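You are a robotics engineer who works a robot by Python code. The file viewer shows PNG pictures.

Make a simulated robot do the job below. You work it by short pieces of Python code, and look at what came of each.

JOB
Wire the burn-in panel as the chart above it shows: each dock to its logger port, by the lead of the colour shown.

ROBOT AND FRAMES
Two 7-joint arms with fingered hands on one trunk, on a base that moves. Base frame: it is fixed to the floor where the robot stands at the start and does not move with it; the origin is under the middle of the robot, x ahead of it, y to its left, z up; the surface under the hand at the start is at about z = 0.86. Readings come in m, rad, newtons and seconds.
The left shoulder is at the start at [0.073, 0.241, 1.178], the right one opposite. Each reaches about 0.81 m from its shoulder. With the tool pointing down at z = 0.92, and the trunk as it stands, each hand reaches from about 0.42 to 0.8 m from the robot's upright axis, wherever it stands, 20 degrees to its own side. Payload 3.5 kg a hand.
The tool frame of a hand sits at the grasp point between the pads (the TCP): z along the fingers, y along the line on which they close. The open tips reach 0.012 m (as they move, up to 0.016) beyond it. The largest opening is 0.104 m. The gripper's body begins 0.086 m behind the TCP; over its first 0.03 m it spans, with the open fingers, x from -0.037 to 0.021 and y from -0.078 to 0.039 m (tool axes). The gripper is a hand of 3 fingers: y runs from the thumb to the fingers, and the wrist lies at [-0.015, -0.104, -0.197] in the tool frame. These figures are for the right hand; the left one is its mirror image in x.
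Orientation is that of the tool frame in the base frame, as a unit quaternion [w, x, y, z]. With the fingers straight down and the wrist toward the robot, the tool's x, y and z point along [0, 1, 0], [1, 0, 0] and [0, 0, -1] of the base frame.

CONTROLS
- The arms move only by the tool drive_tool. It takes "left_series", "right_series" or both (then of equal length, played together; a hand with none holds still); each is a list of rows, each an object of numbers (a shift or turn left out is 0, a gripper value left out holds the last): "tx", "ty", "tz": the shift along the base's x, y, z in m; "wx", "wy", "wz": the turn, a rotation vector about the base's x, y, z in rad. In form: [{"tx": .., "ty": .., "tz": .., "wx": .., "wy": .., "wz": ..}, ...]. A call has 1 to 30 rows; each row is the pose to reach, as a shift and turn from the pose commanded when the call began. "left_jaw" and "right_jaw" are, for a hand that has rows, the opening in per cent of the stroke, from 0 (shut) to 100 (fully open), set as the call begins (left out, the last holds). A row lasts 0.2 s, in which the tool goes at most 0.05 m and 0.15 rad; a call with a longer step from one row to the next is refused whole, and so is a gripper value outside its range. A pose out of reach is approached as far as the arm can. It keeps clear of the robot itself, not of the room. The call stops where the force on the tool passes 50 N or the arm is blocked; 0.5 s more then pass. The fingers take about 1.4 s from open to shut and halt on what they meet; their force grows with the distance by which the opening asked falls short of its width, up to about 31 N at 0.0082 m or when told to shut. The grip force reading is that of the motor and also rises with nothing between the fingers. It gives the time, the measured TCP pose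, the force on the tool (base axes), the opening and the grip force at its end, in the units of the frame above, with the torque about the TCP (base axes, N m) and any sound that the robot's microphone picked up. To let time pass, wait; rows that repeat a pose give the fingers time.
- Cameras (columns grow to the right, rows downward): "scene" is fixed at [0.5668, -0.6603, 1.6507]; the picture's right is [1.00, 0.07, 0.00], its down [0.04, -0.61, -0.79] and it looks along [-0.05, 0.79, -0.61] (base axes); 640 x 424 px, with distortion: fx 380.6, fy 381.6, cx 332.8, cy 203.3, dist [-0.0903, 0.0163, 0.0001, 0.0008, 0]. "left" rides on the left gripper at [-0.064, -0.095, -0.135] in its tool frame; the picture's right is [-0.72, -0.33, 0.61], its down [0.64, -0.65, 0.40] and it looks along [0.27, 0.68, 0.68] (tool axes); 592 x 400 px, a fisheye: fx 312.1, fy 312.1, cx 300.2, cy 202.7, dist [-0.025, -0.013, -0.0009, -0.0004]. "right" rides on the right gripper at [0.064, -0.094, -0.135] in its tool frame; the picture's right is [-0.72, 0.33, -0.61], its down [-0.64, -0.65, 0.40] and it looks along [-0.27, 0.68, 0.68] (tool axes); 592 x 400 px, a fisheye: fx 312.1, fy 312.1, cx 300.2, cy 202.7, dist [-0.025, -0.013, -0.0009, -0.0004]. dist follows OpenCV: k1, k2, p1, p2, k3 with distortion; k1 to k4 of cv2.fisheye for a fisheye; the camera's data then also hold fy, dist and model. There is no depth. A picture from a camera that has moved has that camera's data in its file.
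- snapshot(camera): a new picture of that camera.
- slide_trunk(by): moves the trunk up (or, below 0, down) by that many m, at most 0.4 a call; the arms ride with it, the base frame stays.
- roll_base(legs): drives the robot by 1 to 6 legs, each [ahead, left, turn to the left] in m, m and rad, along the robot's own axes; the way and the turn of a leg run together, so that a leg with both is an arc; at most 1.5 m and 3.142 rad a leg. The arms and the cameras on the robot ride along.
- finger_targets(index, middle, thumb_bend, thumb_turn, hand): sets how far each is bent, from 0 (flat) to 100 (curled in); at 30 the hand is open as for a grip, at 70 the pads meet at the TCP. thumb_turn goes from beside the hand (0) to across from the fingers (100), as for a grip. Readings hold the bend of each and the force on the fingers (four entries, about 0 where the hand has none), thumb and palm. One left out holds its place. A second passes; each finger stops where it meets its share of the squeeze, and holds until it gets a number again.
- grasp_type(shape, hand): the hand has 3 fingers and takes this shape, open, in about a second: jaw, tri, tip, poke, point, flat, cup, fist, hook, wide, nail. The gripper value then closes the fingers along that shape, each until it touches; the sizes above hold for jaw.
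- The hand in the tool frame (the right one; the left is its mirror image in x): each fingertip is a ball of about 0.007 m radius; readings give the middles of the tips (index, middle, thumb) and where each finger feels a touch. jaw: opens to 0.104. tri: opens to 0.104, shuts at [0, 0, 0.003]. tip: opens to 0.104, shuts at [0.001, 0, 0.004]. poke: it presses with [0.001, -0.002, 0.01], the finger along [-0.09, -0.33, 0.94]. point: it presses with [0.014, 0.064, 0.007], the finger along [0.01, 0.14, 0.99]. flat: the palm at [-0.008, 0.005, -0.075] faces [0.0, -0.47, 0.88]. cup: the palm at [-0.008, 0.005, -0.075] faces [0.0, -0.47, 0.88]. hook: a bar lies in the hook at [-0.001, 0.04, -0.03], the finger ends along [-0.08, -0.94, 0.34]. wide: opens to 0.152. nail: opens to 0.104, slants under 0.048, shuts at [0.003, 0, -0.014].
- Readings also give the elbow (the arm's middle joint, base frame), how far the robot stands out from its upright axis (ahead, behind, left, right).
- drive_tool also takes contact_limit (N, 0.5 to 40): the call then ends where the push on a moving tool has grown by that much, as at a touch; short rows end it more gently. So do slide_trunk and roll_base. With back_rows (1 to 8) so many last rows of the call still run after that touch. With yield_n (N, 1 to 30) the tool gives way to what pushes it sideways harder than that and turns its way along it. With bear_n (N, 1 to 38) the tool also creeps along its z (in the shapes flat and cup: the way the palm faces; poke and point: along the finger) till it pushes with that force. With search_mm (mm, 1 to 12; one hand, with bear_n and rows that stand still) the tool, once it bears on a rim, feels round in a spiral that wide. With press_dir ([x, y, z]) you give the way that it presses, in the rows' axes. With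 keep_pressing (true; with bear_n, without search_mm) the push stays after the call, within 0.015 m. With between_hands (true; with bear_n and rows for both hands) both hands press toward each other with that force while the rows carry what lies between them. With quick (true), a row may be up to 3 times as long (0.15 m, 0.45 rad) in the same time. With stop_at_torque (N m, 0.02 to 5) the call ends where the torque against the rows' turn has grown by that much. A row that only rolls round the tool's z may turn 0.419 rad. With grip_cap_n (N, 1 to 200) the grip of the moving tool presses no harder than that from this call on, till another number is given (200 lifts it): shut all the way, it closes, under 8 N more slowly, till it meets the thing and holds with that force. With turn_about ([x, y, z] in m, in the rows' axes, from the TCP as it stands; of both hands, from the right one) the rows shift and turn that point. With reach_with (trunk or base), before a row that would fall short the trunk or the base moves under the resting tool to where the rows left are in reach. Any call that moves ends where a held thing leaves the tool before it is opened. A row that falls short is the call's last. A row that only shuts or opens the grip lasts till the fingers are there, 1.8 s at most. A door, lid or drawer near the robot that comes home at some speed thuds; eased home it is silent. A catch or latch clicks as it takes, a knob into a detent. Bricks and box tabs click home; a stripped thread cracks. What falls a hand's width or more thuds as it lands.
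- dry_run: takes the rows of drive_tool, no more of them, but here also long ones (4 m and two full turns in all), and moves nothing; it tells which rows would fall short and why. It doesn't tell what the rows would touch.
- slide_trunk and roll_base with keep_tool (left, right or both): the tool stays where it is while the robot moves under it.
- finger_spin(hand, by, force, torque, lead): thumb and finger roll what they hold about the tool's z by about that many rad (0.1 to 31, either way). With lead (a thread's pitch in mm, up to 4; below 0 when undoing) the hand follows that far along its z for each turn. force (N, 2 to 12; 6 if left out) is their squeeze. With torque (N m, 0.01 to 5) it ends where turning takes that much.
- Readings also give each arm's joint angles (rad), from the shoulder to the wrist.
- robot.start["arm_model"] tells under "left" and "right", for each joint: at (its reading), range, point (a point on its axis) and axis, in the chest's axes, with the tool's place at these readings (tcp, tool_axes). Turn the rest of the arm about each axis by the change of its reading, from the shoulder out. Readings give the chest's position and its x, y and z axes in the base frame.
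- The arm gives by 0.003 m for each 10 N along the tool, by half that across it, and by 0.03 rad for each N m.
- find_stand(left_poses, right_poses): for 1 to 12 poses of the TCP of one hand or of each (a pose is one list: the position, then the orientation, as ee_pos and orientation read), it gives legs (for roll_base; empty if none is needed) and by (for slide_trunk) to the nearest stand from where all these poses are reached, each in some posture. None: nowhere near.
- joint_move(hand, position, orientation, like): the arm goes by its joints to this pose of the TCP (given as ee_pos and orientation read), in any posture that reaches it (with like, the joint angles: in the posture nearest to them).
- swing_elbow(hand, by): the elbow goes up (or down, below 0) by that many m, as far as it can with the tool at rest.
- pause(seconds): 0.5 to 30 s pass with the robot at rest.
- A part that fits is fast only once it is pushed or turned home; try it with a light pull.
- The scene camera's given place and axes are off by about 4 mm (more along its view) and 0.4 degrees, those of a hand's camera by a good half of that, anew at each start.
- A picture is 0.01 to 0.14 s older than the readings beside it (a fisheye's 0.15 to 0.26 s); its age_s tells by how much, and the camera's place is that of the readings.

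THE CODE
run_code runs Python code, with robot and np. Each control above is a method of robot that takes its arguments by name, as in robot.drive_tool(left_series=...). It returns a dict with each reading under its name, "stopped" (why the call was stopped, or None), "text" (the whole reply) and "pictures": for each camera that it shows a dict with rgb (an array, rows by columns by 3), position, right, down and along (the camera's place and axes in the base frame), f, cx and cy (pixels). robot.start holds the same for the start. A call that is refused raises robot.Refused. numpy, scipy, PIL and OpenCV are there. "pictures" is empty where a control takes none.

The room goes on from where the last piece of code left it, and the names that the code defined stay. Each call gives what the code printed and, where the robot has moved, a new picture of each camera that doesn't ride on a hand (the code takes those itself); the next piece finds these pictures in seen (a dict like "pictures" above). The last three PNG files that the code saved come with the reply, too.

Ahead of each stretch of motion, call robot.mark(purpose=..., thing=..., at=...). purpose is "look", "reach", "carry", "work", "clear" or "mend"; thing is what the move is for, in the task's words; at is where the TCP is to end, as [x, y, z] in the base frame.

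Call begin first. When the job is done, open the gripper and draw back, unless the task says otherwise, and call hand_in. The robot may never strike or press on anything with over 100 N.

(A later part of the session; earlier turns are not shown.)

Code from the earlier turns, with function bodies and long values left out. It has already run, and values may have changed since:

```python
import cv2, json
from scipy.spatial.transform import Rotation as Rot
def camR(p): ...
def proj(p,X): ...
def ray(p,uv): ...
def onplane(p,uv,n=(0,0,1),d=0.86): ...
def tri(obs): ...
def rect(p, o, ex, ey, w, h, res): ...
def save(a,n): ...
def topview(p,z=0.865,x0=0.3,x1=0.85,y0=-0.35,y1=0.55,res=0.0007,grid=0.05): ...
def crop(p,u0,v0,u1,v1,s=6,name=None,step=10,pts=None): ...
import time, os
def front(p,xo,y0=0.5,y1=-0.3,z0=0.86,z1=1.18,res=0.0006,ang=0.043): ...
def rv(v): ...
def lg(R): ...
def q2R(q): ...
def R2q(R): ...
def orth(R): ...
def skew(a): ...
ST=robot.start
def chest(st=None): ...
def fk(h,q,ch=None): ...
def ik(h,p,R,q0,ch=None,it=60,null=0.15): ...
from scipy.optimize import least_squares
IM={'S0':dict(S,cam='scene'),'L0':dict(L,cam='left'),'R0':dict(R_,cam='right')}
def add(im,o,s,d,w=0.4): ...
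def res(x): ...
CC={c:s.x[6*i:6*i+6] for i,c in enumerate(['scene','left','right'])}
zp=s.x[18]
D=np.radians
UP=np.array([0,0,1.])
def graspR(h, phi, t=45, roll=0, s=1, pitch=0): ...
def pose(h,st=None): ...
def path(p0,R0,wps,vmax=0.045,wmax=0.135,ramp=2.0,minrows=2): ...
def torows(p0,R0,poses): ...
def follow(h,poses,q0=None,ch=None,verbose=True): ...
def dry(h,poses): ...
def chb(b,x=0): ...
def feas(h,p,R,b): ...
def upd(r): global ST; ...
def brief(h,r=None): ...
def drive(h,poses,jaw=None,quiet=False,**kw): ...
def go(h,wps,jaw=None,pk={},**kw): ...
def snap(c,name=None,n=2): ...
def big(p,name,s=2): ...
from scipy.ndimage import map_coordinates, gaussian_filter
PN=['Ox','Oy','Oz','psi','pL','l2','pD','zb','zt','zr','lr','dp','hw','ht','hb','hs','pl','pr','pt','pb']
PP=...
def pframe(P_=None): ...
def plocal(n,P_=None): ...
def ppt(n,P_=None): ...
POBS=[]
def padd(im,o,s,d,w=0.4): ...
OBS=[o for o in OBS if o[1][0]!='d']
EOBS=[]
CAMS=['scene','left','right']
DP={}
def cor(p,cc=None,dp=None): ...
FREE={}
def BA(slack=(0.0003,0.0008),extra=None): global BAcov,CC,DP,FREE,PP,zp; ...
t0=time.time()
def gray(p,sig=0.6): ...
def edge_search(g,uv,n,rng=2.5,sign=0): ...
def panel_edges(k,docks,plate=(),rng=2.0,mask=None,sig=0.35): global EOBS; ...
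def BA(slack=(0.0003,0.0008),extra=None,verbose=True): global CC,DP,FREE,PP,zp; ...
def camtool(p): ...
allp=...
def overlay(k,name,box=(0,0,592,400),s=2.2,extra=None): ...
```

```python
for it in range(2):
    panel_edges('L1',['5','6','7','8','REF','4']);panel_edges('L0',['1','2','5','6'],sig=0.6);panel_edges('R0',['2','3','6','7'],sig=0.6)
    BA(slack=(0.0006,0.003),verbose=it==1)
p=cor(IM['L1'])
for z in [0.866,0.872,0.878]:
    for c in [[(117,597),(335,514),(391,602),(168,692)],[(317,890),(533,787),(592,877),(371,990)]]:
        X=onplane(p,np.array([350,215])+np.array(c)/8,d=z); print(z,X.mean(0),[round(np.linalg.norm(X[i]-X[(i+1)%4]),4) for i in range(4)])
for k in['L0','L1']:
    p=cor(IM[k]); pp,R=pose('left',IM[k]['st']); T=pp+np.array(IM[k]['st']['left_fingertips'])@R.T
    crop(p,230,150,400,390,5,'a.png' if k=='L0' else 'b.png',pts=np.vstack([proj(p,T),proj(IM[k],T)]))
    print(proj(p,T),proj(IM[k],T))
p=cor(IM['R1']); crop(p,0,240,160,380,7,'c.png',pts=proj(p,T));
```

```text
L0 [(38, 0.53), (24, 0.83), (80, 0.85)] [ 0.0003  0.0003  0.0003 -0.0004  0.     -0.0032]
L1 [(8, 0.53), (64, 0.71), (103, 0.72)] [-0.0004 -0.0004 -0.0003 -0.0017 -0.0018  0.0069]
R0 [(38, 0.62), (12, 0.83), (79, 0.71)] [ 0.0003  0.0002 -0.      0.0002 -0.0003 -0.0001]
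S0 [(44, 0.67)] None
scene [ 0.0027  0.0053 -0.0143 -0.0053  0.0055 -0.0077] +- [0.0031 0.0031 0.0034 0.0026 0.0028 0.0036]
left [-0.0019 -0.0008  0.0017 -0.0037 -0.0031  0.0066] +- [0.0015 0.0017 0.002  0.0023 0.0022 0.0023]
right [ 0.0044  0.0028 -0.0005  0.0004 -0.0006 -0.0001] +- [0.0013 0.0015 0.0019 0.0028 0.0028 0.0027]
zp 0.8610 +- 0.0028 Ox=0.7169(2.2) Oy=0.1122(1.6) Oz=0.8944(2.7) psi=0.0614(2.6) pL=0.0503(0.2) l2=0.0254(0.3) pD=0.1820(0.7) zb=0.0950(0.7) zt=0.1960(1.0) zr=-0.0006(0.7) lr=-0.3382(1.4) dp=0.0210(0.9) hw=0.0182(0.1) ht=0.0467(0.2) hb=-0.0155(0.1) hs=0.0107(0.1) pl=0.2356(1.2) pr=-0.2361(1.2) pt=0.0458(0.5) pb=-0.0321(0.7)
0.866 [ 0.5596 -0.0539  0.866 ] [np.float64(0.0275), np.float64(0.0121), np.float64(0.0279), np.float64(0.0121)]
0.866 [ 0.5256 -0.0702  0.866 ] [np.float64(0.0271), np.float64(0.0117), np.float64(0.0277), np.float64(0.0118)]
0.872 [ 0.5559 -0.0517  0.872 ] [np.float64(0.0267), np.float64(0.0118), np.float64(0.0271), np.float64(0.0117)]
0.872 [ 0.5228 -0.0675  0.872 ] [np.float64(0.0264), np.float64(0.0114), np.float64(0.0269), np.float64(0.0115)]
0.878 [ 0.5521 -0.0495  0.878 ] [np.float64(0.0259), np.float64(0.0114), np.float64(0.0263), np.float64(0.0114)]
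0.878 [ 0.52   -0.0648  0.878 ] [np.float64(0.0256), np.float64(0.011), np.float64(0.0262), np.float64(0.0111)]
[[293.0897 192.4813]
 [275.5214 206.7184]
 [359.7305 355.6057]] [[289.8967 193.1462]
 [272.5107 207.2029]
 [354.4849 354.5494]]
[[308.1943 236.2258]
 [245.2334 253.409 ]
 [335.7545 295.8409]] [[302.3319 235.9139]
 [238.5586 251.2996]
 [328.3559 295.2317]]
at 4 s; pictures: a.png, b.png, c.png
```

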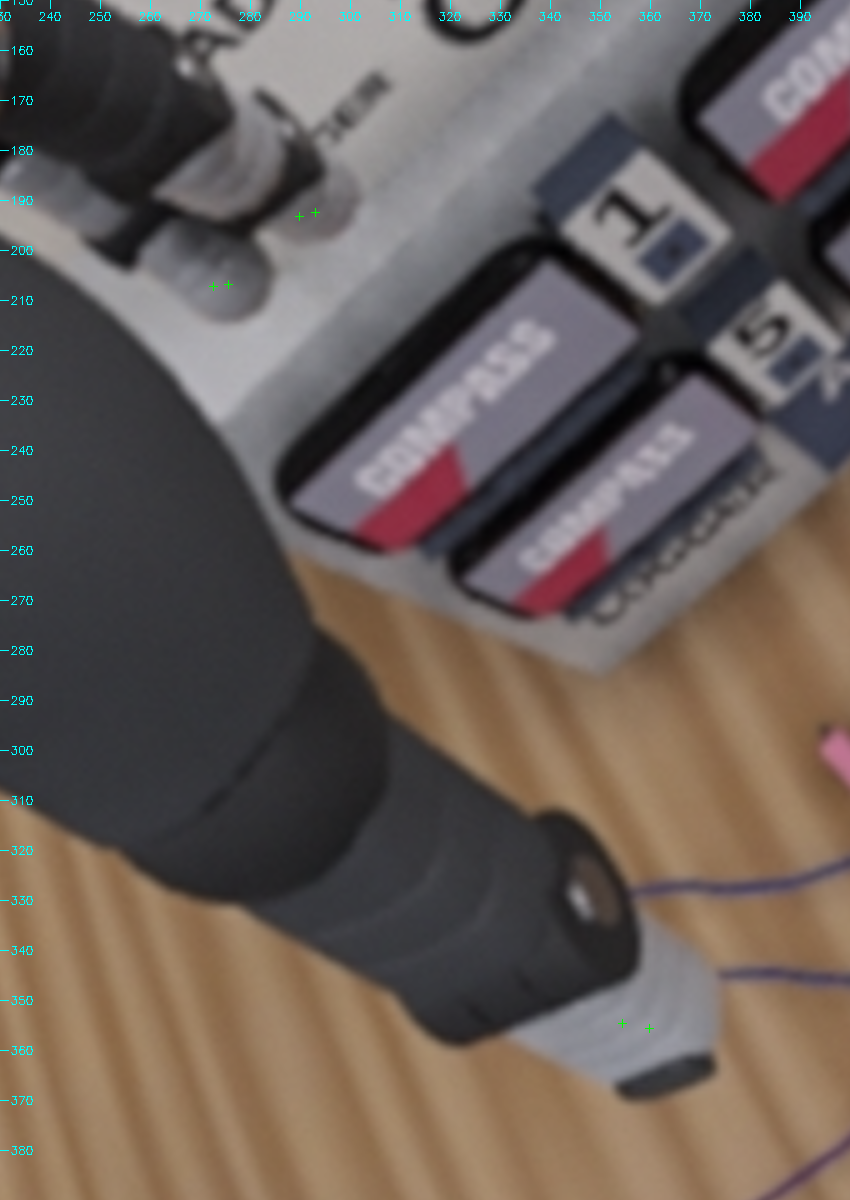

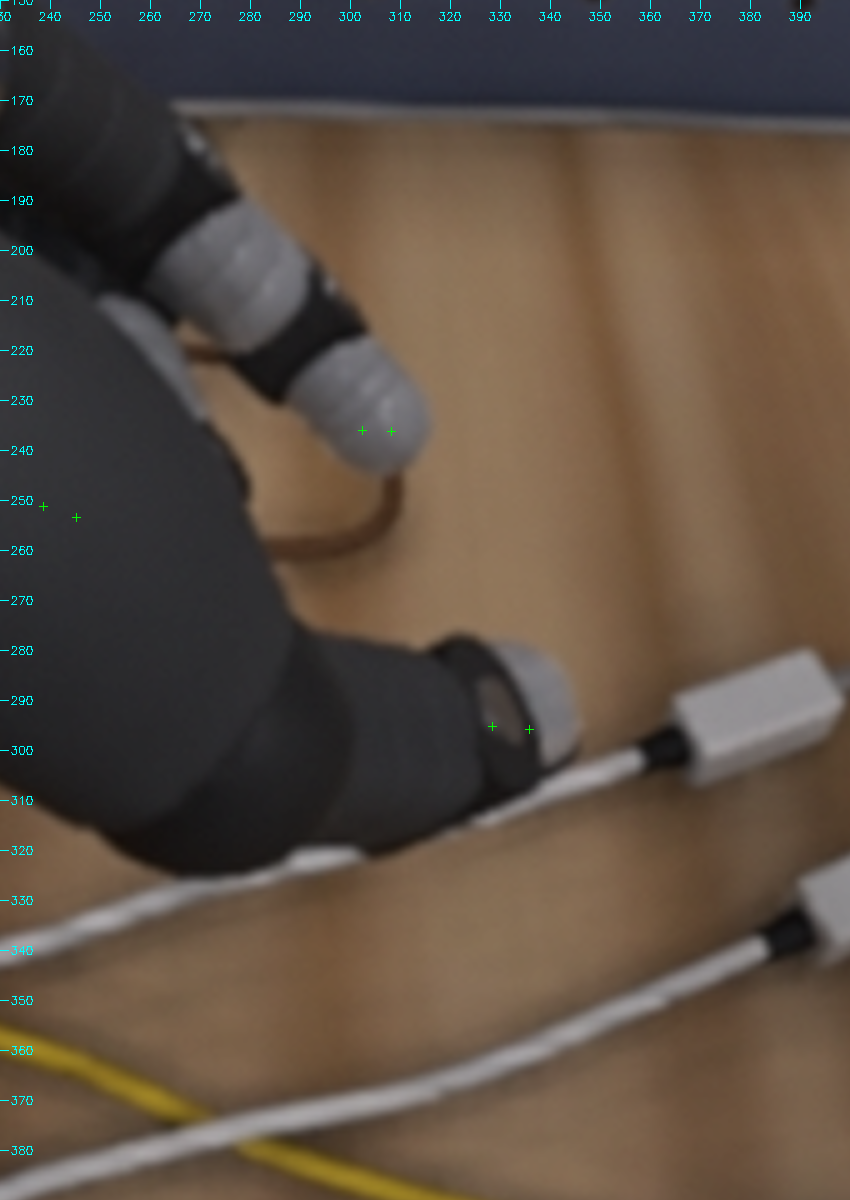

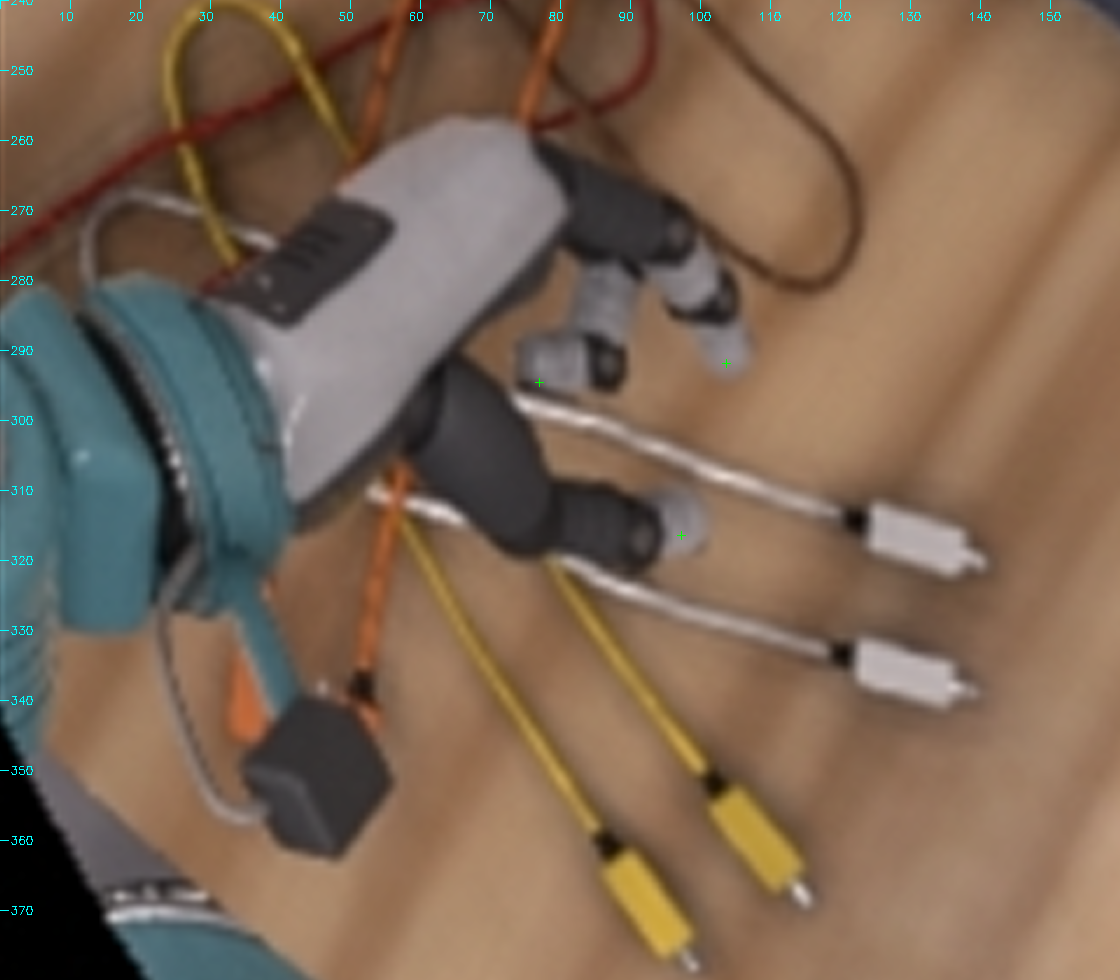

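```python
PD=dict(L=0.027,W=0.012,H=0.012,pl=0.009,pr=0.0022,rl=0.007,rr=0.003)
# plug frame: origin centre of the front face, x along the pin, y left, z up
def plug_samples(c,R,cam,dims=None,inner=True,nl=7,ns=3):
    d=dims or PD; L_,W,H=d['L'],d['W']/2,d['H']/2
    v=R.T@(cam-c)
    vis={('x',1):v[0]>0,('x',-1):v[0]<-L_,('y',1):v[1]>W,('y',-1):v[1]<-W,('z',1):v[2]>H,('z',-1):v[2]<-H}
    S=[]
    for sy in(1,-1):
        for sz in(1,-1):
            k=int(vis[('y',sy)])+int(vis[('z',sz)])
            if k==1 or(k==2 and inner):
                for f in np.linspace(0.1,0.9,nl): S.append((('long',sy,sz,f),k))
    for sx in(1,-1):
        for s in(1,-1):
            for ax in 'yz':
                k=int(vis[('x',sx)])+int(vis[(ax,s)])
                if k==1 or(k==2 and inner):
                    for f in np.linspace(-0.65,0.65,ns): S.append(((ax,sx,s,f),k))
    for s in(1,-1):
        for f in(0.55,0.75): S.append((('pin',s,0,f),3))
    S.append((('end',0,0,0),3))
    return S
def plug_pts(S,c,R,cam,dims=None):
    d=dims or PD; L_,W,H=d['L'],d['W']/2,d['H']/2
    v=R.T@(cam-c); side=np.cross([1,0,0],v); side/=np.linalg.norm(side); tow=np.cross(side,[1,0,0])
    X=[];T=[]
    for (t,a,b,f),k in S:
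        if t=='long': X.append([-L_*f,a*W,b*H]);T.append([1,0,0])
        elif t=='y': X.append([0 if a>0 else -L_,b*W,f*H]);T.append([0,0,1])
        elif t=='z': X.append([0 if a>0 else -L_,f*W,b*H]);T.append([0,1,0])
        elif t=='pin': X.append(np.array([d['pl']*f,0,0])+a*d['pr']*side);T.append([1,0,0])
        elif t=='end': X.append(np.array([d['pl'],0,0])+0.7*d['pr']*tow*(1 if v[0]<0 else -1));T.append(side)
    return c+np.array(X)@R.T,np.array(T)@R.T
def cedge(img,uv,n,rng):
    ts=np.arange(-rng-1.5,rng+1.51,0.125); tg=np.array([-n[1],n[0]])
    Q=np.array([(uv+k*tg)[None]+ts[:,None]*n for k in(-0.8,0,0.8)]).astype(np.float32)
    prof=cv2.remap(img,Q[...,0],Q[...,1],cv2.INTER_CUBIC).mean(0)
    d=np.linalg.norm(np.gradient(gaussian_filter(prof,(3,0)),ts,axis=0),axis=1)
    m=np.abs(ts)<=rng; sc=np.where(m,d*(1-0.35*(ts/rng)**2),-1); i=np.argmax(sc)
    if abs(ts[i])>rng-0.15: return None
    w=np.clip(d-0.65*d[i],0,None)*(np.abs(ts-ts[i])<1.5)
    return (w*ts).sum()/w.sum(),d[i]
def eul(yaw,pitch=0,roll=0): return Rot.from_euler('ZYX',[yaw,pitch,roll]).as_matrix()
def plug_meas(p,c,R,rng,mask=None,dims=None,inner=True):
    img=p['rgb'].astype(np.float32); S=plug_samples(c,R,p['position'],dims,inner); X,T=plug_pts(S,c,R,p['position'],dims)
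    uv=proj(p,X); t=proj(p,X+1e-4*T)-uv; M=[]
    for s,u,tt in zip(S,uv,t):
        if not(3<u[0]<img.shape[1]-4 and 3<u[1]<img.shape[0]-4): continue
        if mask is not None and mask[int(round(u[1])),int(round(u[0]))]: continue
        n=np.array([tt[1],-tt[0]])/np.linalg.norm(tt); e=cedge(img,u,n,rng)
        if e and e[1]>3: M.append((s,u+n*e[0],n,(0.3 if s[1]==1 else 0.6)*max(1,(12/e[1])**0.5)))
    return M
def plug_res(p,M,c,R,dims=None):
    X,_=plug_pts([m[0] for m in M],c,R,p['position'],dims)
    r=((proj(p,X)-np.array([m[1] for m in M]))*np.array([m[2] for m in M])).sum(1)/np.array([m[3] for m in M])
    return r/(1+(r/2)**2)**0.42
def fit_plug(ps,f,x0,prior,masks=None,rngs=(4,3,2,1.5,1.5),dimsf=None):
    x=np.array(x0,float); masks=masks or [None]*len(ps)
    for rng in rngs:
        Ms=[plug_meas(p,*f(x),rng,m,dimsf(x) if dimsf else None) for p,m in zip(ps,masks)]
        s=least_squares(lambda x:np.concatenate([plug_res(p,M,*f(x),dimsf(x) if dimsf else None) for p,M in zip(ps,Ms) if M]+[prior(x)]),x,x_scale=0.003); x=s.x
    return x,np.sqrt(np.diag(np.linalg.pinv(s.jac.T@s.jac))),np.sqrt(np.mean(s.fun**2)),Ms
def draw_plug(p,c,R,name=None,half=40,s=8,M=None,extra=None,dims=None):
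    d=dims or PD; L_,W,H=d['L'],d['W']/2,d['H']/2
    m=proj(p,c-R[:,0]*0.008); u0,v0=m[0]-half,m[1]-half
    b=crop(p,u0,v0,u0+2*half,v0+2*half,s)
    px=lambda X: tuple(int(round(k)) for k in (proj(p,c+R@np.array(X))-[u0,v0])*s)
    for sy in(1,-1):
        for sz in(1,-1):
            for x in(0,-L_): cv2.circle(b,px([x,sy*W,sz*H]),2,(255,0,255),-1)
    for A,B in[([0,W,H],[0,-W,H]),([0,W,H],[0,W,-H]),([0,-W,-H],[0,-W,H]),([0,-W,-H],[0,W,-H]),([0,0,0],[d['pl'],0,0])]: cv2.line(b,px(A),px(B),(0,255,255),1,cv2.LINE_AA)
    for q in (M or []): cv2.circle(b,tuple(int(round(k)) for k in (q[1]-[u0,v0])*s),1,(0,255,0),-1)
    if extra is not None:
        for q in proj(p,np.array(extra).reshape(-1,3)): cv2.drawMarker(b,tuple(int(round(k)) for k in (q-[u0,v0])*s),(255,255,0),cv2.MARKER_CROSS,12,1)
    if name: save(b,name)
    return b
p=cor(IM['L1']); ims=[]
for n,ph in[('wh2r',-70),('wh1r',-70),('gr1r',22),('gr2r',22)]:
    c=FREE[n]+0.030*eul(D(ph))[:,0]
    f=lambda x:(np.array([x[0],x[1],0.864]),eul(x[2]))
    c=onplane(p,proj(p,c),d=0.864)
    df=lambda x:dict(PD,L=x[3],W=x[4],H=x[5],pl=x[6],pr=x[7])
    x0=np.array([c[0],c[1],D(ph),.027,.012,.012,.009,.0022])
    x,sd,rms,Ms=fit_plug([p],f,x0,lambda x:(x-x0)/np.array([.01,.01,.2,.002,.002,.002,.003,.001]),dimsf=df)
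    print(n,x,np.degrees(x[2]),rms); ims.append(draw_plug(p,*f(x),M=Ms[0],half=30,s=9,dims=df(x)))
save(np.vstack([np.hstack(ims[:2]),np.hstack(ims[2:])]),'a.png')
```

```text
wh2r [ 0.5624 -0.0655 -1.1989  0.0259  0.0124  0.0102  0.009   0.0015] -68.69212254538769 0.7667812039575423
wh1r [ 0.53   -0.0823 -1.1674  0.0254  0.0129  0.0068  0.0079  0.0023] -66.88781131045445 0.9981317543185396
gr1r [ 0.6053 -0.135   0.4649  0.0271  0.0124  0.0101  0.0093  0.0018] 26.634454832208228 0.704612205134187
gr2r [ 0.6232 -0.1699  0.4772  0.0268  0.0127  0.0104  0.0092  0.0027] 27.343462145718266 0.7400817391250063
at 4 s; pictures: a.png
```

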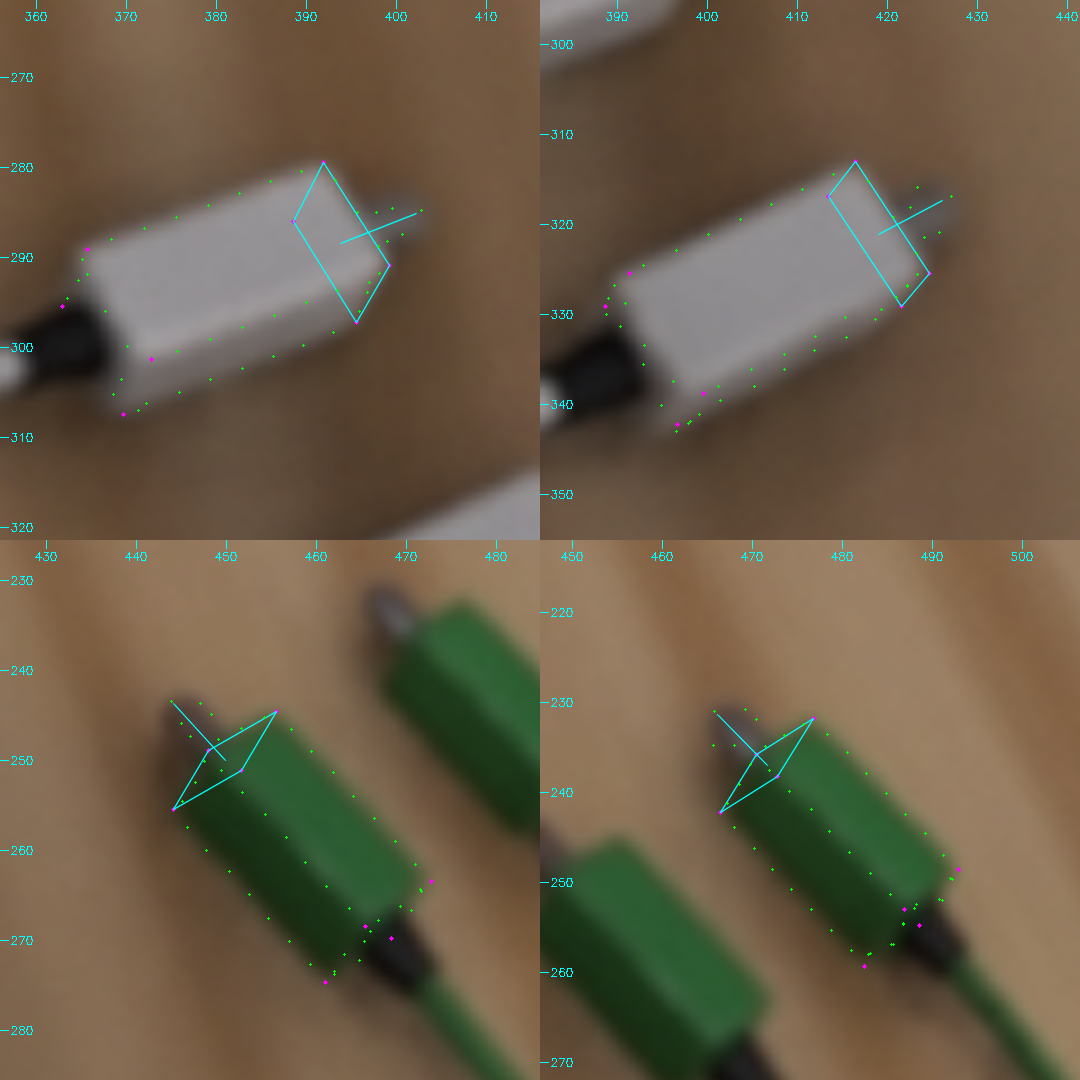

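```python
PD.update(L=0.026,W=0.012,H=0.0105,pl=0.009,pr=0.002)
h='left'; ph=-68.7
Rg=graspR(h,ph); C=np.array([0.5575,-0.0529,0.865]); G=C-0.0035*Rg[:,2]
robot.mark(purpose='reach',thing='white lead, first plug',at=G.tolist())
go(h,[(G-0.035*Rg[:,2],Rg)])
pl=snap('left','L2'); pr=snap('right','R2'); ps=snap('scene','S2')
print(panel_edges('L2',['6','7','8','REF'],rng=4).__len__())
overlay('L2','a.png'); 
p=cor(pl); crop(p,270,200,420,350,7,'b.png');
```

```text
t=5.4 stop=None p=[ 0.5507 -0.0267  0.8927] F=[0.1, -0.1, 0.5] T=[-0.05, -0.03, 0.0] w=0.0283 g=0.0 ff=[0.0, 0.0, 0.0, 0.0, 0.0, 0.0]
   tips [[0.0001, 0.0213, 0.0041], [0.0094, -0.0047, -0.0472], [-0.0001, -0.0235, 0.0023]] q [1.25, 0.445, -1.543, 1.84, 0.199, -1.093, 2.314]
    left joints allow a turn about the tool's z of: [6.109, -2.094]
43
at 5 s; pictures: scene, a.png, b.png
```

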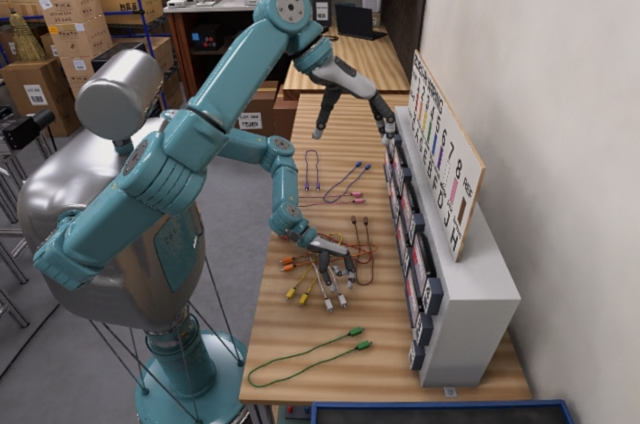

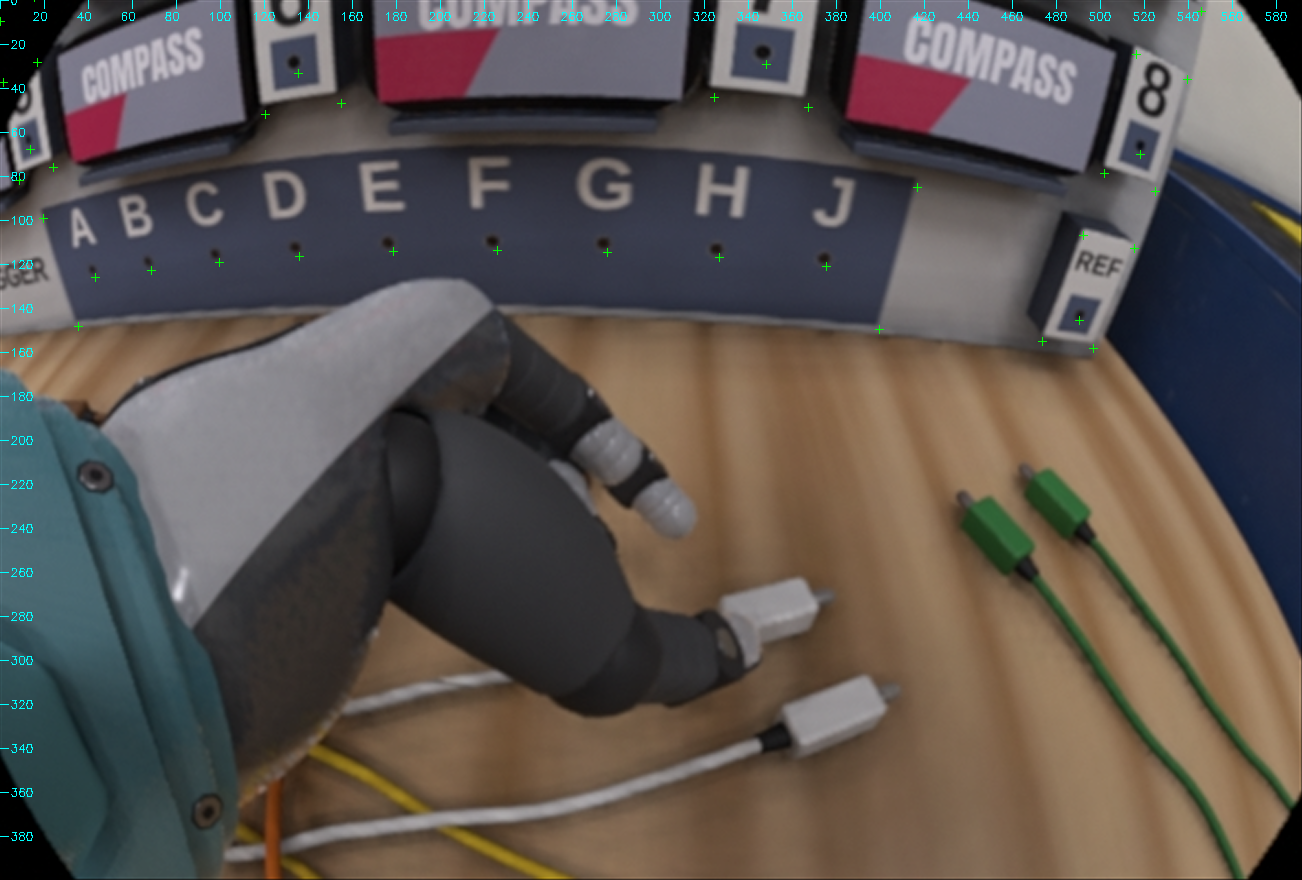

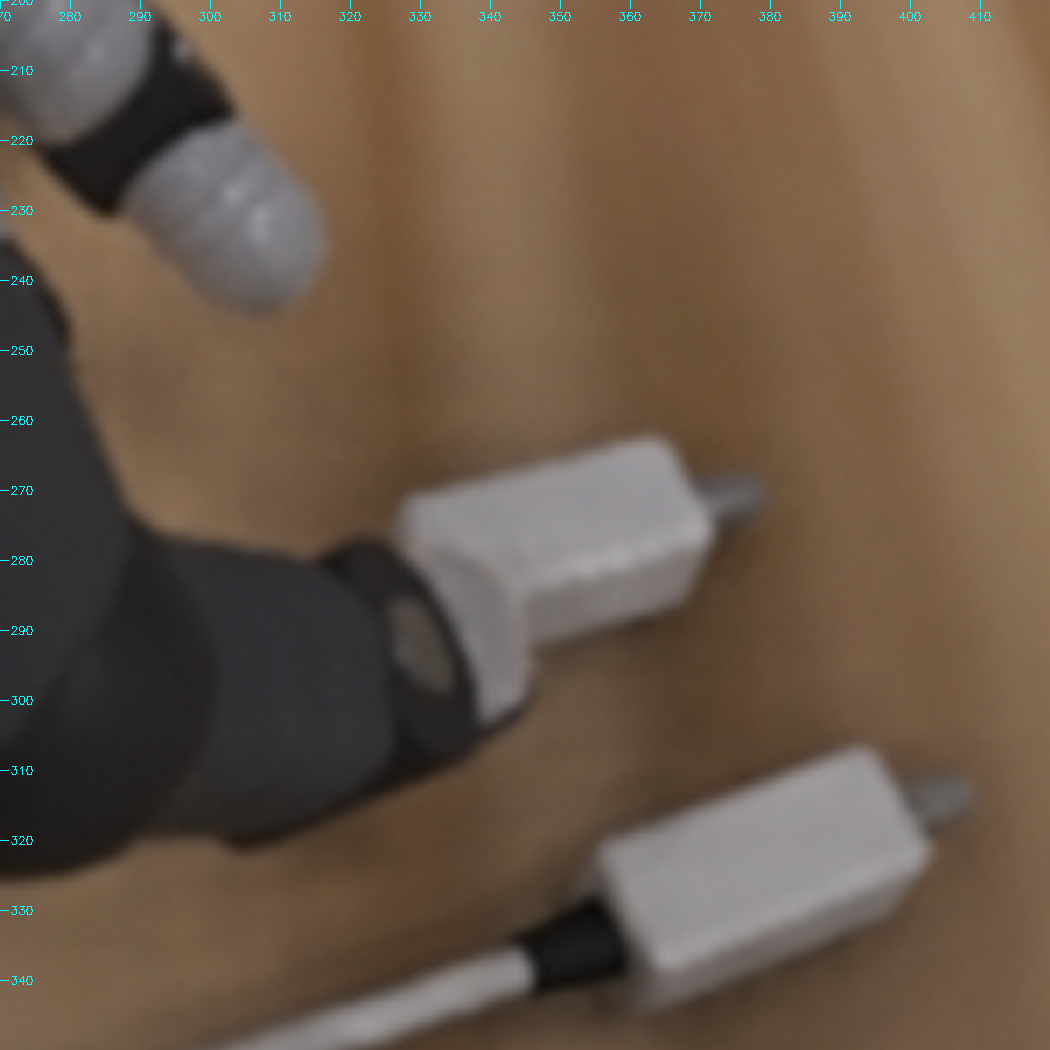

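```python
def find_hole(p,uv,rng=5,rad=None):
    g=p['rgb'].astype(np.float32).mean(2); g1=gaussian_filter(g,1.0); dog=g1-gaussian_filter(g,3.0)
    u,v=int(round(uv[0])),int(round(uv[1]))
    if u-rng<3 or v-rng<3 or u+rng>g.shape[1]-4 or v+rng>g.shape[0]-4: return None
    w=dog[v-rng:v+rng+1,u-rng:u+rng+1]; j,i=np.unravel_index(np.argmin(w),w.shape); u+=i-rng; v+=j-rng
    r=rad or 4; c=np.array([u,v],float)
    if u-r-2<0 or v-r-2<0 or u+r+2>=g.shape[1] or v+r+2>=g.shape[0]: return None
    yy,xx=np.mgrid[v-r-2:v+r+3,u-r-2:u+r+3]; gg=gaussian_filter(g,0.5)[v-r-2:v+r+3,u-r-2:u+r+3]
    for it in range(4):
        d=np.hypot(xx-c[0],yy-c[1]); bg=np.median(gg[(d>r)&(d<r+2)]); lo=gg[d<r].min()
        wt=np.clip((bg-gg)-0.3*(bg-lo),0,None)*(d<=r); c=np.array([(wt*xx).sum(),(wt*yy).sum()])/max(wt.sum(),1e-9)
    return c,bg-lo
def auto_holes(k,names,off=(0,0),rng=3,w=0.25):
    global POBS
    POBS=[o for o in POBS if not(o[0]==k and o[1] in names)]
    p=cor(IM[k]); out=[]
    for n in names:
        X=ppt(n); uv=proj(p,X); sc=312/np.linalg.norm(X-p['position'])
        e=find_hole(p,uv+off,rng,rad=int(np.clip(round(0.0035*sc),3,7)))
        if e and e[1]>6: POBS.append((k,n,e[0],w)); out.append((n,np.round(e[0]-uv,1),round(float(e[1]))))
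    return out
print(auto_holes('L2',list('ABCDEFGHJ')+['6','7','8','REF'],off=(-1,-4)))
print(auto_holes('L1',list('ABFGHJ')+['5','6','7','8','REF','4']))
EOBS=[o for o in EOBS if o[0]!='L2']
add('L2',(270,200),7,dict(wh1r=(577,945)))
BA(slack=(0.0006,0.003),verbose=False)
panel_edges('L2',['6','7','8','REF'])
BA(slack=(0.0006,0.003))
```

```text
[('A', array([-1.4, -3.7]), 32), ('B', array([-1.7, -3.8]), 34), ('C', array([-2. , -3.9]), 36), ('D', array([-2.1, -4. ]), 37), ('E', array([-2.3, -4.1]), 38), ('F', array([-2. , -4.1]), 44), ('G', array([-2. , -4.1]), 41), ('H', array([-1.6, -3.9]), 42), ('J', array([-1.1, -3.6]), 38), ('6', array([-2.1, -5. ]), 58), ('7', array([-1.8, -5.5]), 57), ('8', array([ 0.2, -3.8]), 56), ('REF', array([ 0.1, -2.5]), 39)]
[('A', array([-0.,  0.]), 28), ('B', array([0., 0.]), 28), ('F', array([-0.1, -0.2]), 31), ('G', array([-0., -0.]), 32), ('H', array([-0. , -0.1]), 36), ('J', array([ 0., -0.]), 30), ('5', array([-0.2, -0. ]), 53), ('6', array([-0.2, -0.1]), 54), ('7', array([ 0.2, -0.1]), 57), ('8', array([ 0.2, -0. ]), 48), ('REF', array([-0.1,  0.2]), 35), ('4', array([0.5, 0. ]), 34)]
L0 [(38, 0.53), (24, 0.85), (80, 0.87)] [ 0.0004  0.0002  0.0005 -0.0001 -0.0005 -0.0026]
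L1 [(8, 0.54), (64, 0.76), (103, 0.75)] [-0.0013 -0.0018 -0.0015 -0.001  -0.0018  0.0079]
L2 [(2, 0.09), (26, 0.55), (56, 0.56)] [ 0.0008  0.0014  0.001  -0.0009  0.0001 -0.0024]
R0 [(38, 0.61), (12, 0.84), (79, 0.71)] [ 0.0003  0.0002 -0.      0.0005 -0.0004 -0.0002]
S0 [(44, 0.66)] None
scene [ 0.0029  0.0037 -0.0098 -0.0045  0.0049 -0.0079] +- [0.0031 0.0031 0.0032 0.0026 0.0028 0.0035]
left [-0.0006 -0.002   0.0008 -0.0035 -0.0038  0.0052] +- [0.0015 0.0016 0.002  0.0022 0.002  0.0021]
right [ 0.0044  0.0026 -0.0008  0.0009 -0.0006 -0.0004] +- [0.0013 0.0015 0.0019 0.0028 0.0028 0.0027]
zp 0.8663 +- 0.0026 Ox=0.7154(2.1) Oy=0.1117(1.6) Oz=0.8992(2.4) psi=0.0621(2.4) pL=0.0500(0.2) l2=0.0250(0.2) pD=0.1805(0.6) zb=0.0947(0.5) zt=0.1948(0.8) zr=-0.0004(0.4) lr=-0.3358(1.2) dp=0.0215(0.7) hw=0.0180(0.1) ht=0.0463(0.2) hb=-0.0154(0.1) hs=0.0107(0.1) pl=0.2340(1.0) pr=-0.2347(1.0) pt=0.0456(0.4) pb=-0.0318(0.6)
at 5 s; pictures: none, as the robot has not moved
```

```python
for i in range(2):
    r=robot.snapshot(camera='left'); q=r['pictures']['left']; print(r['text'],r['taken'],q['age_s'],q['position'],IM['L2']['position'],IM['L2']['age_s'],q['right'],IM['L2']['right'])
    q=dict(q,cam='left'); print([np.round(find_hole(q,o[2],3)[0]-o[2],2) for o in POBS if o[0]=='L2'][3:8])
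    time.sleep(0.5)
print(IM['L1']['age_s'])
print(lg(pose('left')[1]@Rg.T), pose('left')[0]-(G-0.035*Rg[:,2]))
for k in['L0','L1','L2']:
    st=IM[k]['st']; pp,R=pose('left',st); pf,Rf,_,_=fk('left',np.array(st['left_joint angles']),chest(st)); print(k,pf-pp,lg(Rf@R.T),camtool(IM[k])[0])
```

```text
taken  0.232 [ 0.4444 -0.0152  1.0327] [ 0.4444 -0.0152  1.0327] 0.232 [ 0.0398 -0.9964  0.0739] [ 0.0398 -0.9964  0.0739]
[array([0.  , 0.01]), array([0.01, 0.01]), array([0.01, 0.01]), array([ 0.01, -0.02]), array([ 0.03, -0.02])]
taken  0.232 [ 0.4444 -0.0152  1.0327] [ 0.4444 -0.0152  1.0327] 0.232 [ 0.0398 -0.9964  0.0739] [ 0.0398 -0.9964  0.0739]
[array([ 0.01, -0.  ]), array([-0.02, -0.03]), array([-0.02,  0.02]), array([-0.  ,  0.01]), array([ 0.02, -0.01])]
0.245
[0.0008 0.0018 0.0002] [0.0031 0.0008 0.0005]
L0 [ 0.001  -0.0004 -0.0004] [-0.0001  0.0015  0.0022] [-0.0644 -0.0948 -0.135 ]
L1 [ 0.0001 -0.0004 -0.0007] [0.0005 0.0007 0.0021] [-0.0632 -0.0956 -0.1342]
L2 [ 0.001   0.0001 -0.    ] [ 0.0015 -0.0022  0.0018] [-0.0638 -0.095  -0.1339]
at 5 s; pictures: none, as the robot has not moved
```

```python
upd(robot.pause(seconds=0.5)); brief('left'); print(ST['left_orientation'])
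q=snap('left','L3'); print(q['age_s'],q['position'],q['right']); print([np.round(find_hole(q,o[2],4)[0]-o[2],2) for o in POBS if o[0]=='L2'])
```

```text
t=5.9 stop=None p=[ 0.5503 -0.0269  0.8927] F=[1.1, -1.2, 0.1] T=[0.01, 0.05, -0.01] w=0.0283 g=0.1 ff=[0.0, 0.1, 0.0, 0.1, 0.1, 0.0]
   tips [[0.0001, 0.0213, 0.0041], [0.0094, -0.0047, -0.0472], [-0.0001, -0.0235, 0.0023]] q [1.248, 0.445, -1.543, 1.841, 0.199, -1.094, 2.314]
    left_mean force: [0.13, 0.05, 0.01] | right_mean force: [0.11, -0.05, -0.25]
[0.315, 0.521, 0.763, -0.216]
0.24 [ 0.4441 -0.0153  1.0327] [ 0.0399 -0.9964  0.0742]
[array([-0.02, -0.52]), array([ 0.05, -0.39]), array([ 0.04, -0.41]), array([ 0.04, -0.33]), array([ 0.16, -0.4 ]), array([ 0.08, -0.35]), array([ 0.28, -0.3 ]), array([ 0.27, -0.2 ]), array([ 0.57, -0.1 ]), array([ 0.02, -0.51]), array([ 0.33, -0.46]), array([ 0.54, -0.13]), array([ 0.72, -0.  ])]
at 6 s; pictures: scene
```

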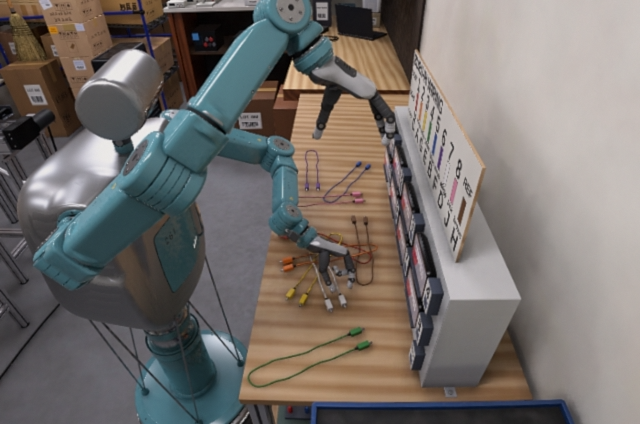

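```python
src=open('/dev/null').read()
SLACK={'L1':8.0}
import types
def BA(slack=(0.0005,0.002),extra=None,verbose=True):
    global CC,PP,DP,FREE,zp
    names=sorted({o[1] for o in OBS})
    used=sorted({o[0] for o in OBS+POBS+EOBS}); hand=[k for k in used if IM[k]['cam']!='scene']
    X0=np.array([FREE[n] if n in FREE else tri([(IM[o[0]],o[2]) for o in OBS if o[1]==n])[0] for n in names])
    pn=sorted({o[1] for o in POBS}|{o[1] for o in EOBS}|{o[2] for o in EOBS})
    g={}
    for k in used:
        a=[o for o in OBS if o[0]==k];b=[o for o in POBS if o[0]==k];e=[o for o in EOBS if o[0]==k]
        g[k]=([names.index(o[1]) for o in a],np.array([o[2] for o in a]),np.array([o[3] for o in a]),[pn.index(o[1]) for o in b],np.array([o[2] for o in b]),np.array([o[3] for o in b]),
              [pn.index(o[1]) for o in e],[pn.index(o[2]) for o in e],np.array([o[3] for o in e]),np.array([o[4] for o in e]),np.array([o[5] for o in e]),np.array([o[6] for o in e]))
    n0=19+len(PN); n1=n0+6*len(hand)
    def unpack(x):
        return {c:x[6*i:6*i+6] for i,c in enumerate(CAMS)},dict(zip(PN,x[19:n0])),{k:x[n0+6*i:n0+6*i+6] for i,k in enumerate(hand)},x[n1:].reshape(-1,3)
    rob=lambda a: a/(1+(a/2)**2)**0.35
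    P00=np.array([PP[n] for n in PN]); cache={}
    def res(x,rep=False):
        cc,P_,dp,X=unpack(x); r=[]
        kq=x[19:n0].tobytes()
        if cache.get('kq')!=kq:
            O,A=pframe(P_); cache['Q']=O+np.array([plocal(n,P_) for n in pn])@A; cache['kq']=kq
        Q=cache['Q']
        for k in used:
            ia,ua,wa,ib,ub,wb,e1,e2,ef,eu,en,ew=g[k]
            key=kq+cc[IM[k]['cam']].tobytes()+(dp[k].tobytes() if k in dp else b'')+(X[ia].tobytes() if ia else b'')
            if k in cache and cache[k][0]==key: rr=cache[k][1]
            else:
                p=cor(IM[k],cc,dp); rr=[]
                if ia: rr.append(((proj(p,X[ia])-ua)/wa[:,None]).ravel())
                if ib: rr.append(((proj(p,Q[ib])-ub)/wb[:,None]).ravel())
                if e1: rr.append(((proj(p,Q[e1]*(1-ef[:,None])+Q[e2]*ef[:,None])-eu)*en).sum(1)/ew)
                cache[k]=(key,rr)
            if rep: print(k,[(len(a),round(float(np.sqrt(np.mean(a**2))),2)) for a in rr],dp.get(k))
            r+=[rob(a) for a in rr]
        r.append(cc['scene']/np.array([.003,.003,.006,.005,.005,.005]))
        for c in ['left','right']: r.append(cc[c]/np.array([.0018,.0018,.003,.003,.003,.003]))
        for k in hand: r.append(dp[k]/np.repeat(slack,3)/SLACK.get(k,1))
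        r.append((X[:,2]-x[18])/0.001); r.append((x[19:n0]-P00)/0.1)
        if extra: r.append(np.array(extra(cc,P_,dp,x[18])))
        return np.concatenate(r)
    x0=np.r_[np.concatenate([CC[c] for c in CAMS]),zp,P00,np.concatenate([DP.get(k,np.zeros(6)) for k in hand]),X0.ravel()]
    s=least_squares(res,x0,x_scale=0.01,max_nfev=15)
    CC,PP,DPn,X=unpack(s.x); DP={**DP,**DPn}; zp=s.x[18]; FREE=dict(zip(names,X))
    if not verbose: return
    res(s.x,True)
    sd=np.sqrt(np.diag(np.linalg.inv(s.jac.T@s.jac)))
    for i,c in enumerate(CAMS): print(c,CC[c],'+-',sd[6*i:6*i+6])
    print('zp %.4f +- %.4f'%(zp,sd[18]),' '.join('%s=%.4f(%.1f)'%(n,PP[n],1e3*sd[19+i]) for i,n in enumerate(PN)))
DP['L3']=DP['L2'].copy()
POBS=[o for o in POBS if o[0]!='L2'];EOBS=[o for o in EOBS if o[0]!='L2'];OBS=[o for o in OBS if o[0]!='L2']
auto_holes('L3',list('ABCDEFGHJ')+['6','7','8','REF']); panel_edges('L3',['6','7','8','REF'])
crop(IM['L3'],330,200,500,350,7,'a.png')
BA()
for k in['L0','L3']:
    p=cor(IM[k],dp={}); pp,R=pose('left',IM[k]['st']); T=pp+np.array(IM[k]['st']['left_fingertips'])@R.T; print(proj(p,T))
```

```text
L0 [(38, 0.52), (24, 0.84), (80, 0.84)] [ 0.0001  0.0001  0.0002 -0.0004 -0.0004  0.0007]
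L1 [(8, 0.48), (64, 0.74), (103, 0.73)] [-0.0028 -0.0053 -0.0042 -0.0076 -0.0003  0.012 ]
L3 [(26, 0.37), (57, 0.5)] [-0.0002 -0.     -0.      0.0005 -0.0008  0.0005]
R0 [(38, 0.56), (12, 0.87), (79, 0.71)] [ 0.0002  0.0001 -0.     -0.      0.      0.0003]
S0 [(44, 0.67)] None
scene [ 0.0022  0.0023 -0.0068 -0.0041  0.0058 -0.0045] +- [0.0024 0.0025 0.0031 0.0021 0.0022 0.0029]
left [-0.0015  0.      0.002  -0.0001 -0.0027  0.0031] +- [0.0012 0.0014 0.0019 0.0019 0.0016 0.0017]
right [ 0.0026  0.0017 -0.0018 -0.0001  0.0001  0.0006] +- [0.0011 0.0013 0.0018 0.0021 0.0022 0.002 ]
zp 0.8678 +- 0.0024 Ox=0.7141(1.9) Oy=0.1129(1.4) Oz=0.9009(2.2) psi=0.0592(2.0) pL=0.0498(0.2) l2=0.0251(0.2) pD=0.1799(0.5) zb=0.0943(0.5) zt=0.1942(0.7) zr=-0.0005(0.4) lr=-0.3347(1.1) dp=0.0212(0.6) hw=0.0180(0.1) ht=0.0462(0.2) hb=-0.0153(0.1) hs=0.0106(0.1) pl=0.2333(1.0) pr=-0.2338(1.0) pt=0.0454(0.4) pb=-0.0317(0.6)
[[292.8506 193.0414]
 [275.2847 207.2847]
 [359.4822 355.9733]]
[[305.1777 237.5278]
 [241.0284 254.0801]
 [332.1504 297.7066]]
at 6 s; pictures: a.png
```

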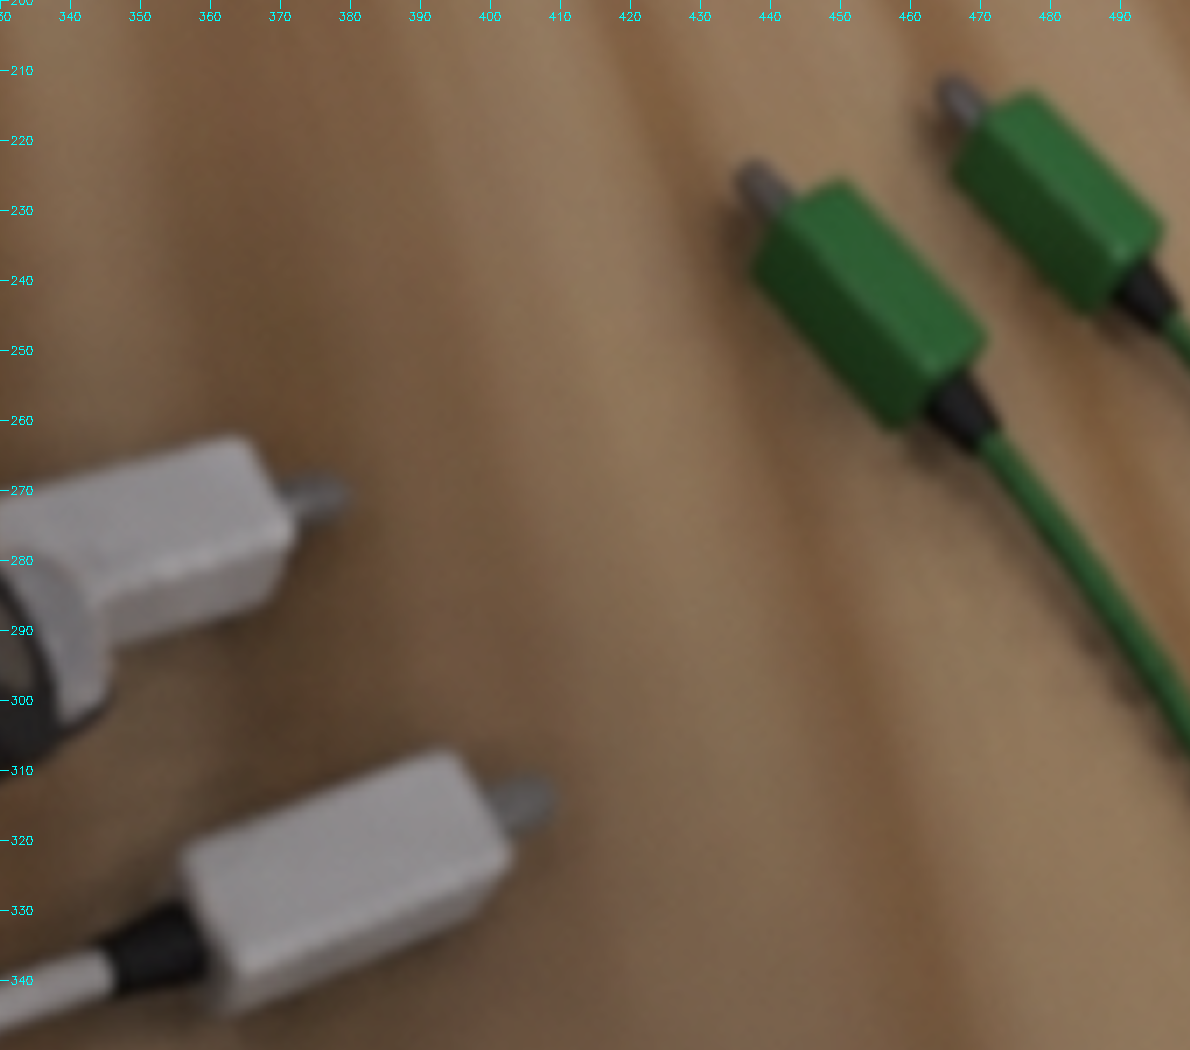

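```python
add('L3',(330,200),7,dict(wh1r=(157,945),gr1r=(962,411),gr2r=(1143,294)))
def ex0(cc,P_,dp,z):
    return [(P_['pL']-0.05)/5e-5,(P_['pD']-0.18)/1.5e-4,(P_['l2']-0.025)/2e-4,(P_['lr']+0.335)/3e-4,(P_['zt']-P_['zb']-0.1)/3e-4,P_['zr']/2e-4]
BA(extra=ex0)
def polymask(pts):
    m=np.zeros((400,592),np.uint8); cv2.fillPoly(m,[np.round(np.array(pts)).astype(np.int32)],1); return m>0
p=cor(IM['L3']); ims=[]
mk=polymask([(300,274),(335,275),(346,283),(349,296),(345,310),(300,330)])
for n,ph,m in[('wh2r',-69,mk),('wh1r',-67,None),('gr1r',26,None),('gr2r',26,None)]:
    c=FREE[n]+0.030*eul(D(ph))[:,0]
    f=lambda x:(np.array([x[0],x[1],zp]),eul(x[2],0,x[8]))
    df=lambda x:dict(PD,L=x[3],W=x[4],H=x[5],pl=x[6],pr=x[7])
    x0=np.array([c[0],c[1],D(ph),.026,.0115,.011,.009,.002,0])
    x,sd,rms,Ms=fit_plug([p],f,x0,lambda x:(x-x0)/np.array([.01,.01,.2,.001,.001,.001,.003,.001,0.2]),dimsf=df,masks=[m])
    print(n,x,np.degrees(x[[2,8]]),rms); ims.append(draw_plug(p,*f(x),M=Ms[0],half=34,s=8,dims=df(x)))
    if n=='wh2r': xw=x
save(np.vstack([np.hstack(ims[:2]),np.hstack(ims[2:])]),'a.png')
```

```text
L0 [(38, 0.51), (24, 0.9), (80, 0.84)] [ 0.0001  0.0001  0.0001 -0.0003 -0.0006  0.0008]
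L1 [(8, 0.6), (64, 0.74), (103, 0.73)] [-0.0028 -0.0051 -0.0041 -0.007  -0.0002  0.0121]
L3 [(6, 0.31), (26, 0.38), (57, 0.51)] [-0.0002 -0.     -0.      0.0003 -0.0007  0.0004]
R0 [(38, 0.57), (12, 0.86), (79, 0.71)] [ 0.0002  0.0001 -0.0001  0.      0.      0.0004]
S0 [(44, 0.67)] None
scene [ 0.0023  0.0023 -0.0069 -0.0041  0.0058 -0.0046] +- [0.0024 0.0024 0.0028 0.0021 0.0022 0.0029]
left [-0.0016  0.0001  0.002  -0.0002 -0.0028  0.003 ] +- [0.0011 0.0011 0.0019 0.0018 0.0015 0.0017]
right [ 0.0025  0.0017 -0.0018  0.0001  0.0001  0.0008] +- [0.0011 0.0013 0.0018 0.0021 0.0022 0.002 ]
zp 0.8676 +- 0.0015 Ox=0.7148(1.7) Oy=0.1133(1.0) Oz=0.9003(1.3) psi=0.0591(2.0) pL=0.0500(0.0) l2=0.0249(0.1) pD=0.1800(0.1) zb=0.0947(0.2) zt=0.1947(0.2) zr=-0.0001(0.2) lr=-0.3350(0.2) dp=0.0218(0.3) hw=0.0180(0.1) ht=0.0462(0.1) hb=-0.0153(0.1) hs=0.0106(0.0) pl=0.2337(0.6) pr=-0.2345(0.5) pt=0.0455(0.4) pb=-0.0318(0.6)
wh2r [ 0.5622 -0.0637 -1.2108  0.0264  0.0122  0.0117  0.0096  0.0012  0.0717] [-69.3748   4.1102] 0.4968352490468481
wh1r [ 0.5291 -0.0796 -1.1726  0.027   0.0124  0.0113  0.0095  0.0019  0.0277] [-67.1864   1.5858] 0.7158047263085748
gr1r [ 0.6049 -0.1338  0.4768  0.027   0.0114  0.0114  0.0094  0.0025 -0.0901] [27.3202 -5.1612] 0.6763037103540908
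gr2r [ 0.6231 -0.1692  0.4669  0.0274  0.0118  0.0112  0.0096  0.0022 -0.0699] [26.7526 -4.0025] 0.7893451724553465
Traceback (most recent call last):
  File "code24", line 18, in <module>
    save(np.vstack([np.hstack(ims[:2]),np.hstack(ims[2:])]),'a.png')
                                       ~~~~~~~~~^^^^^^^^^
ValueError: all the input array dimensions except for the concatenation axis must match exactly, but along dimension 0, the array at index 0 has size 543 and the array at index 1 has size 544
at 6 s; pictures: none, as the robot has not moved
```

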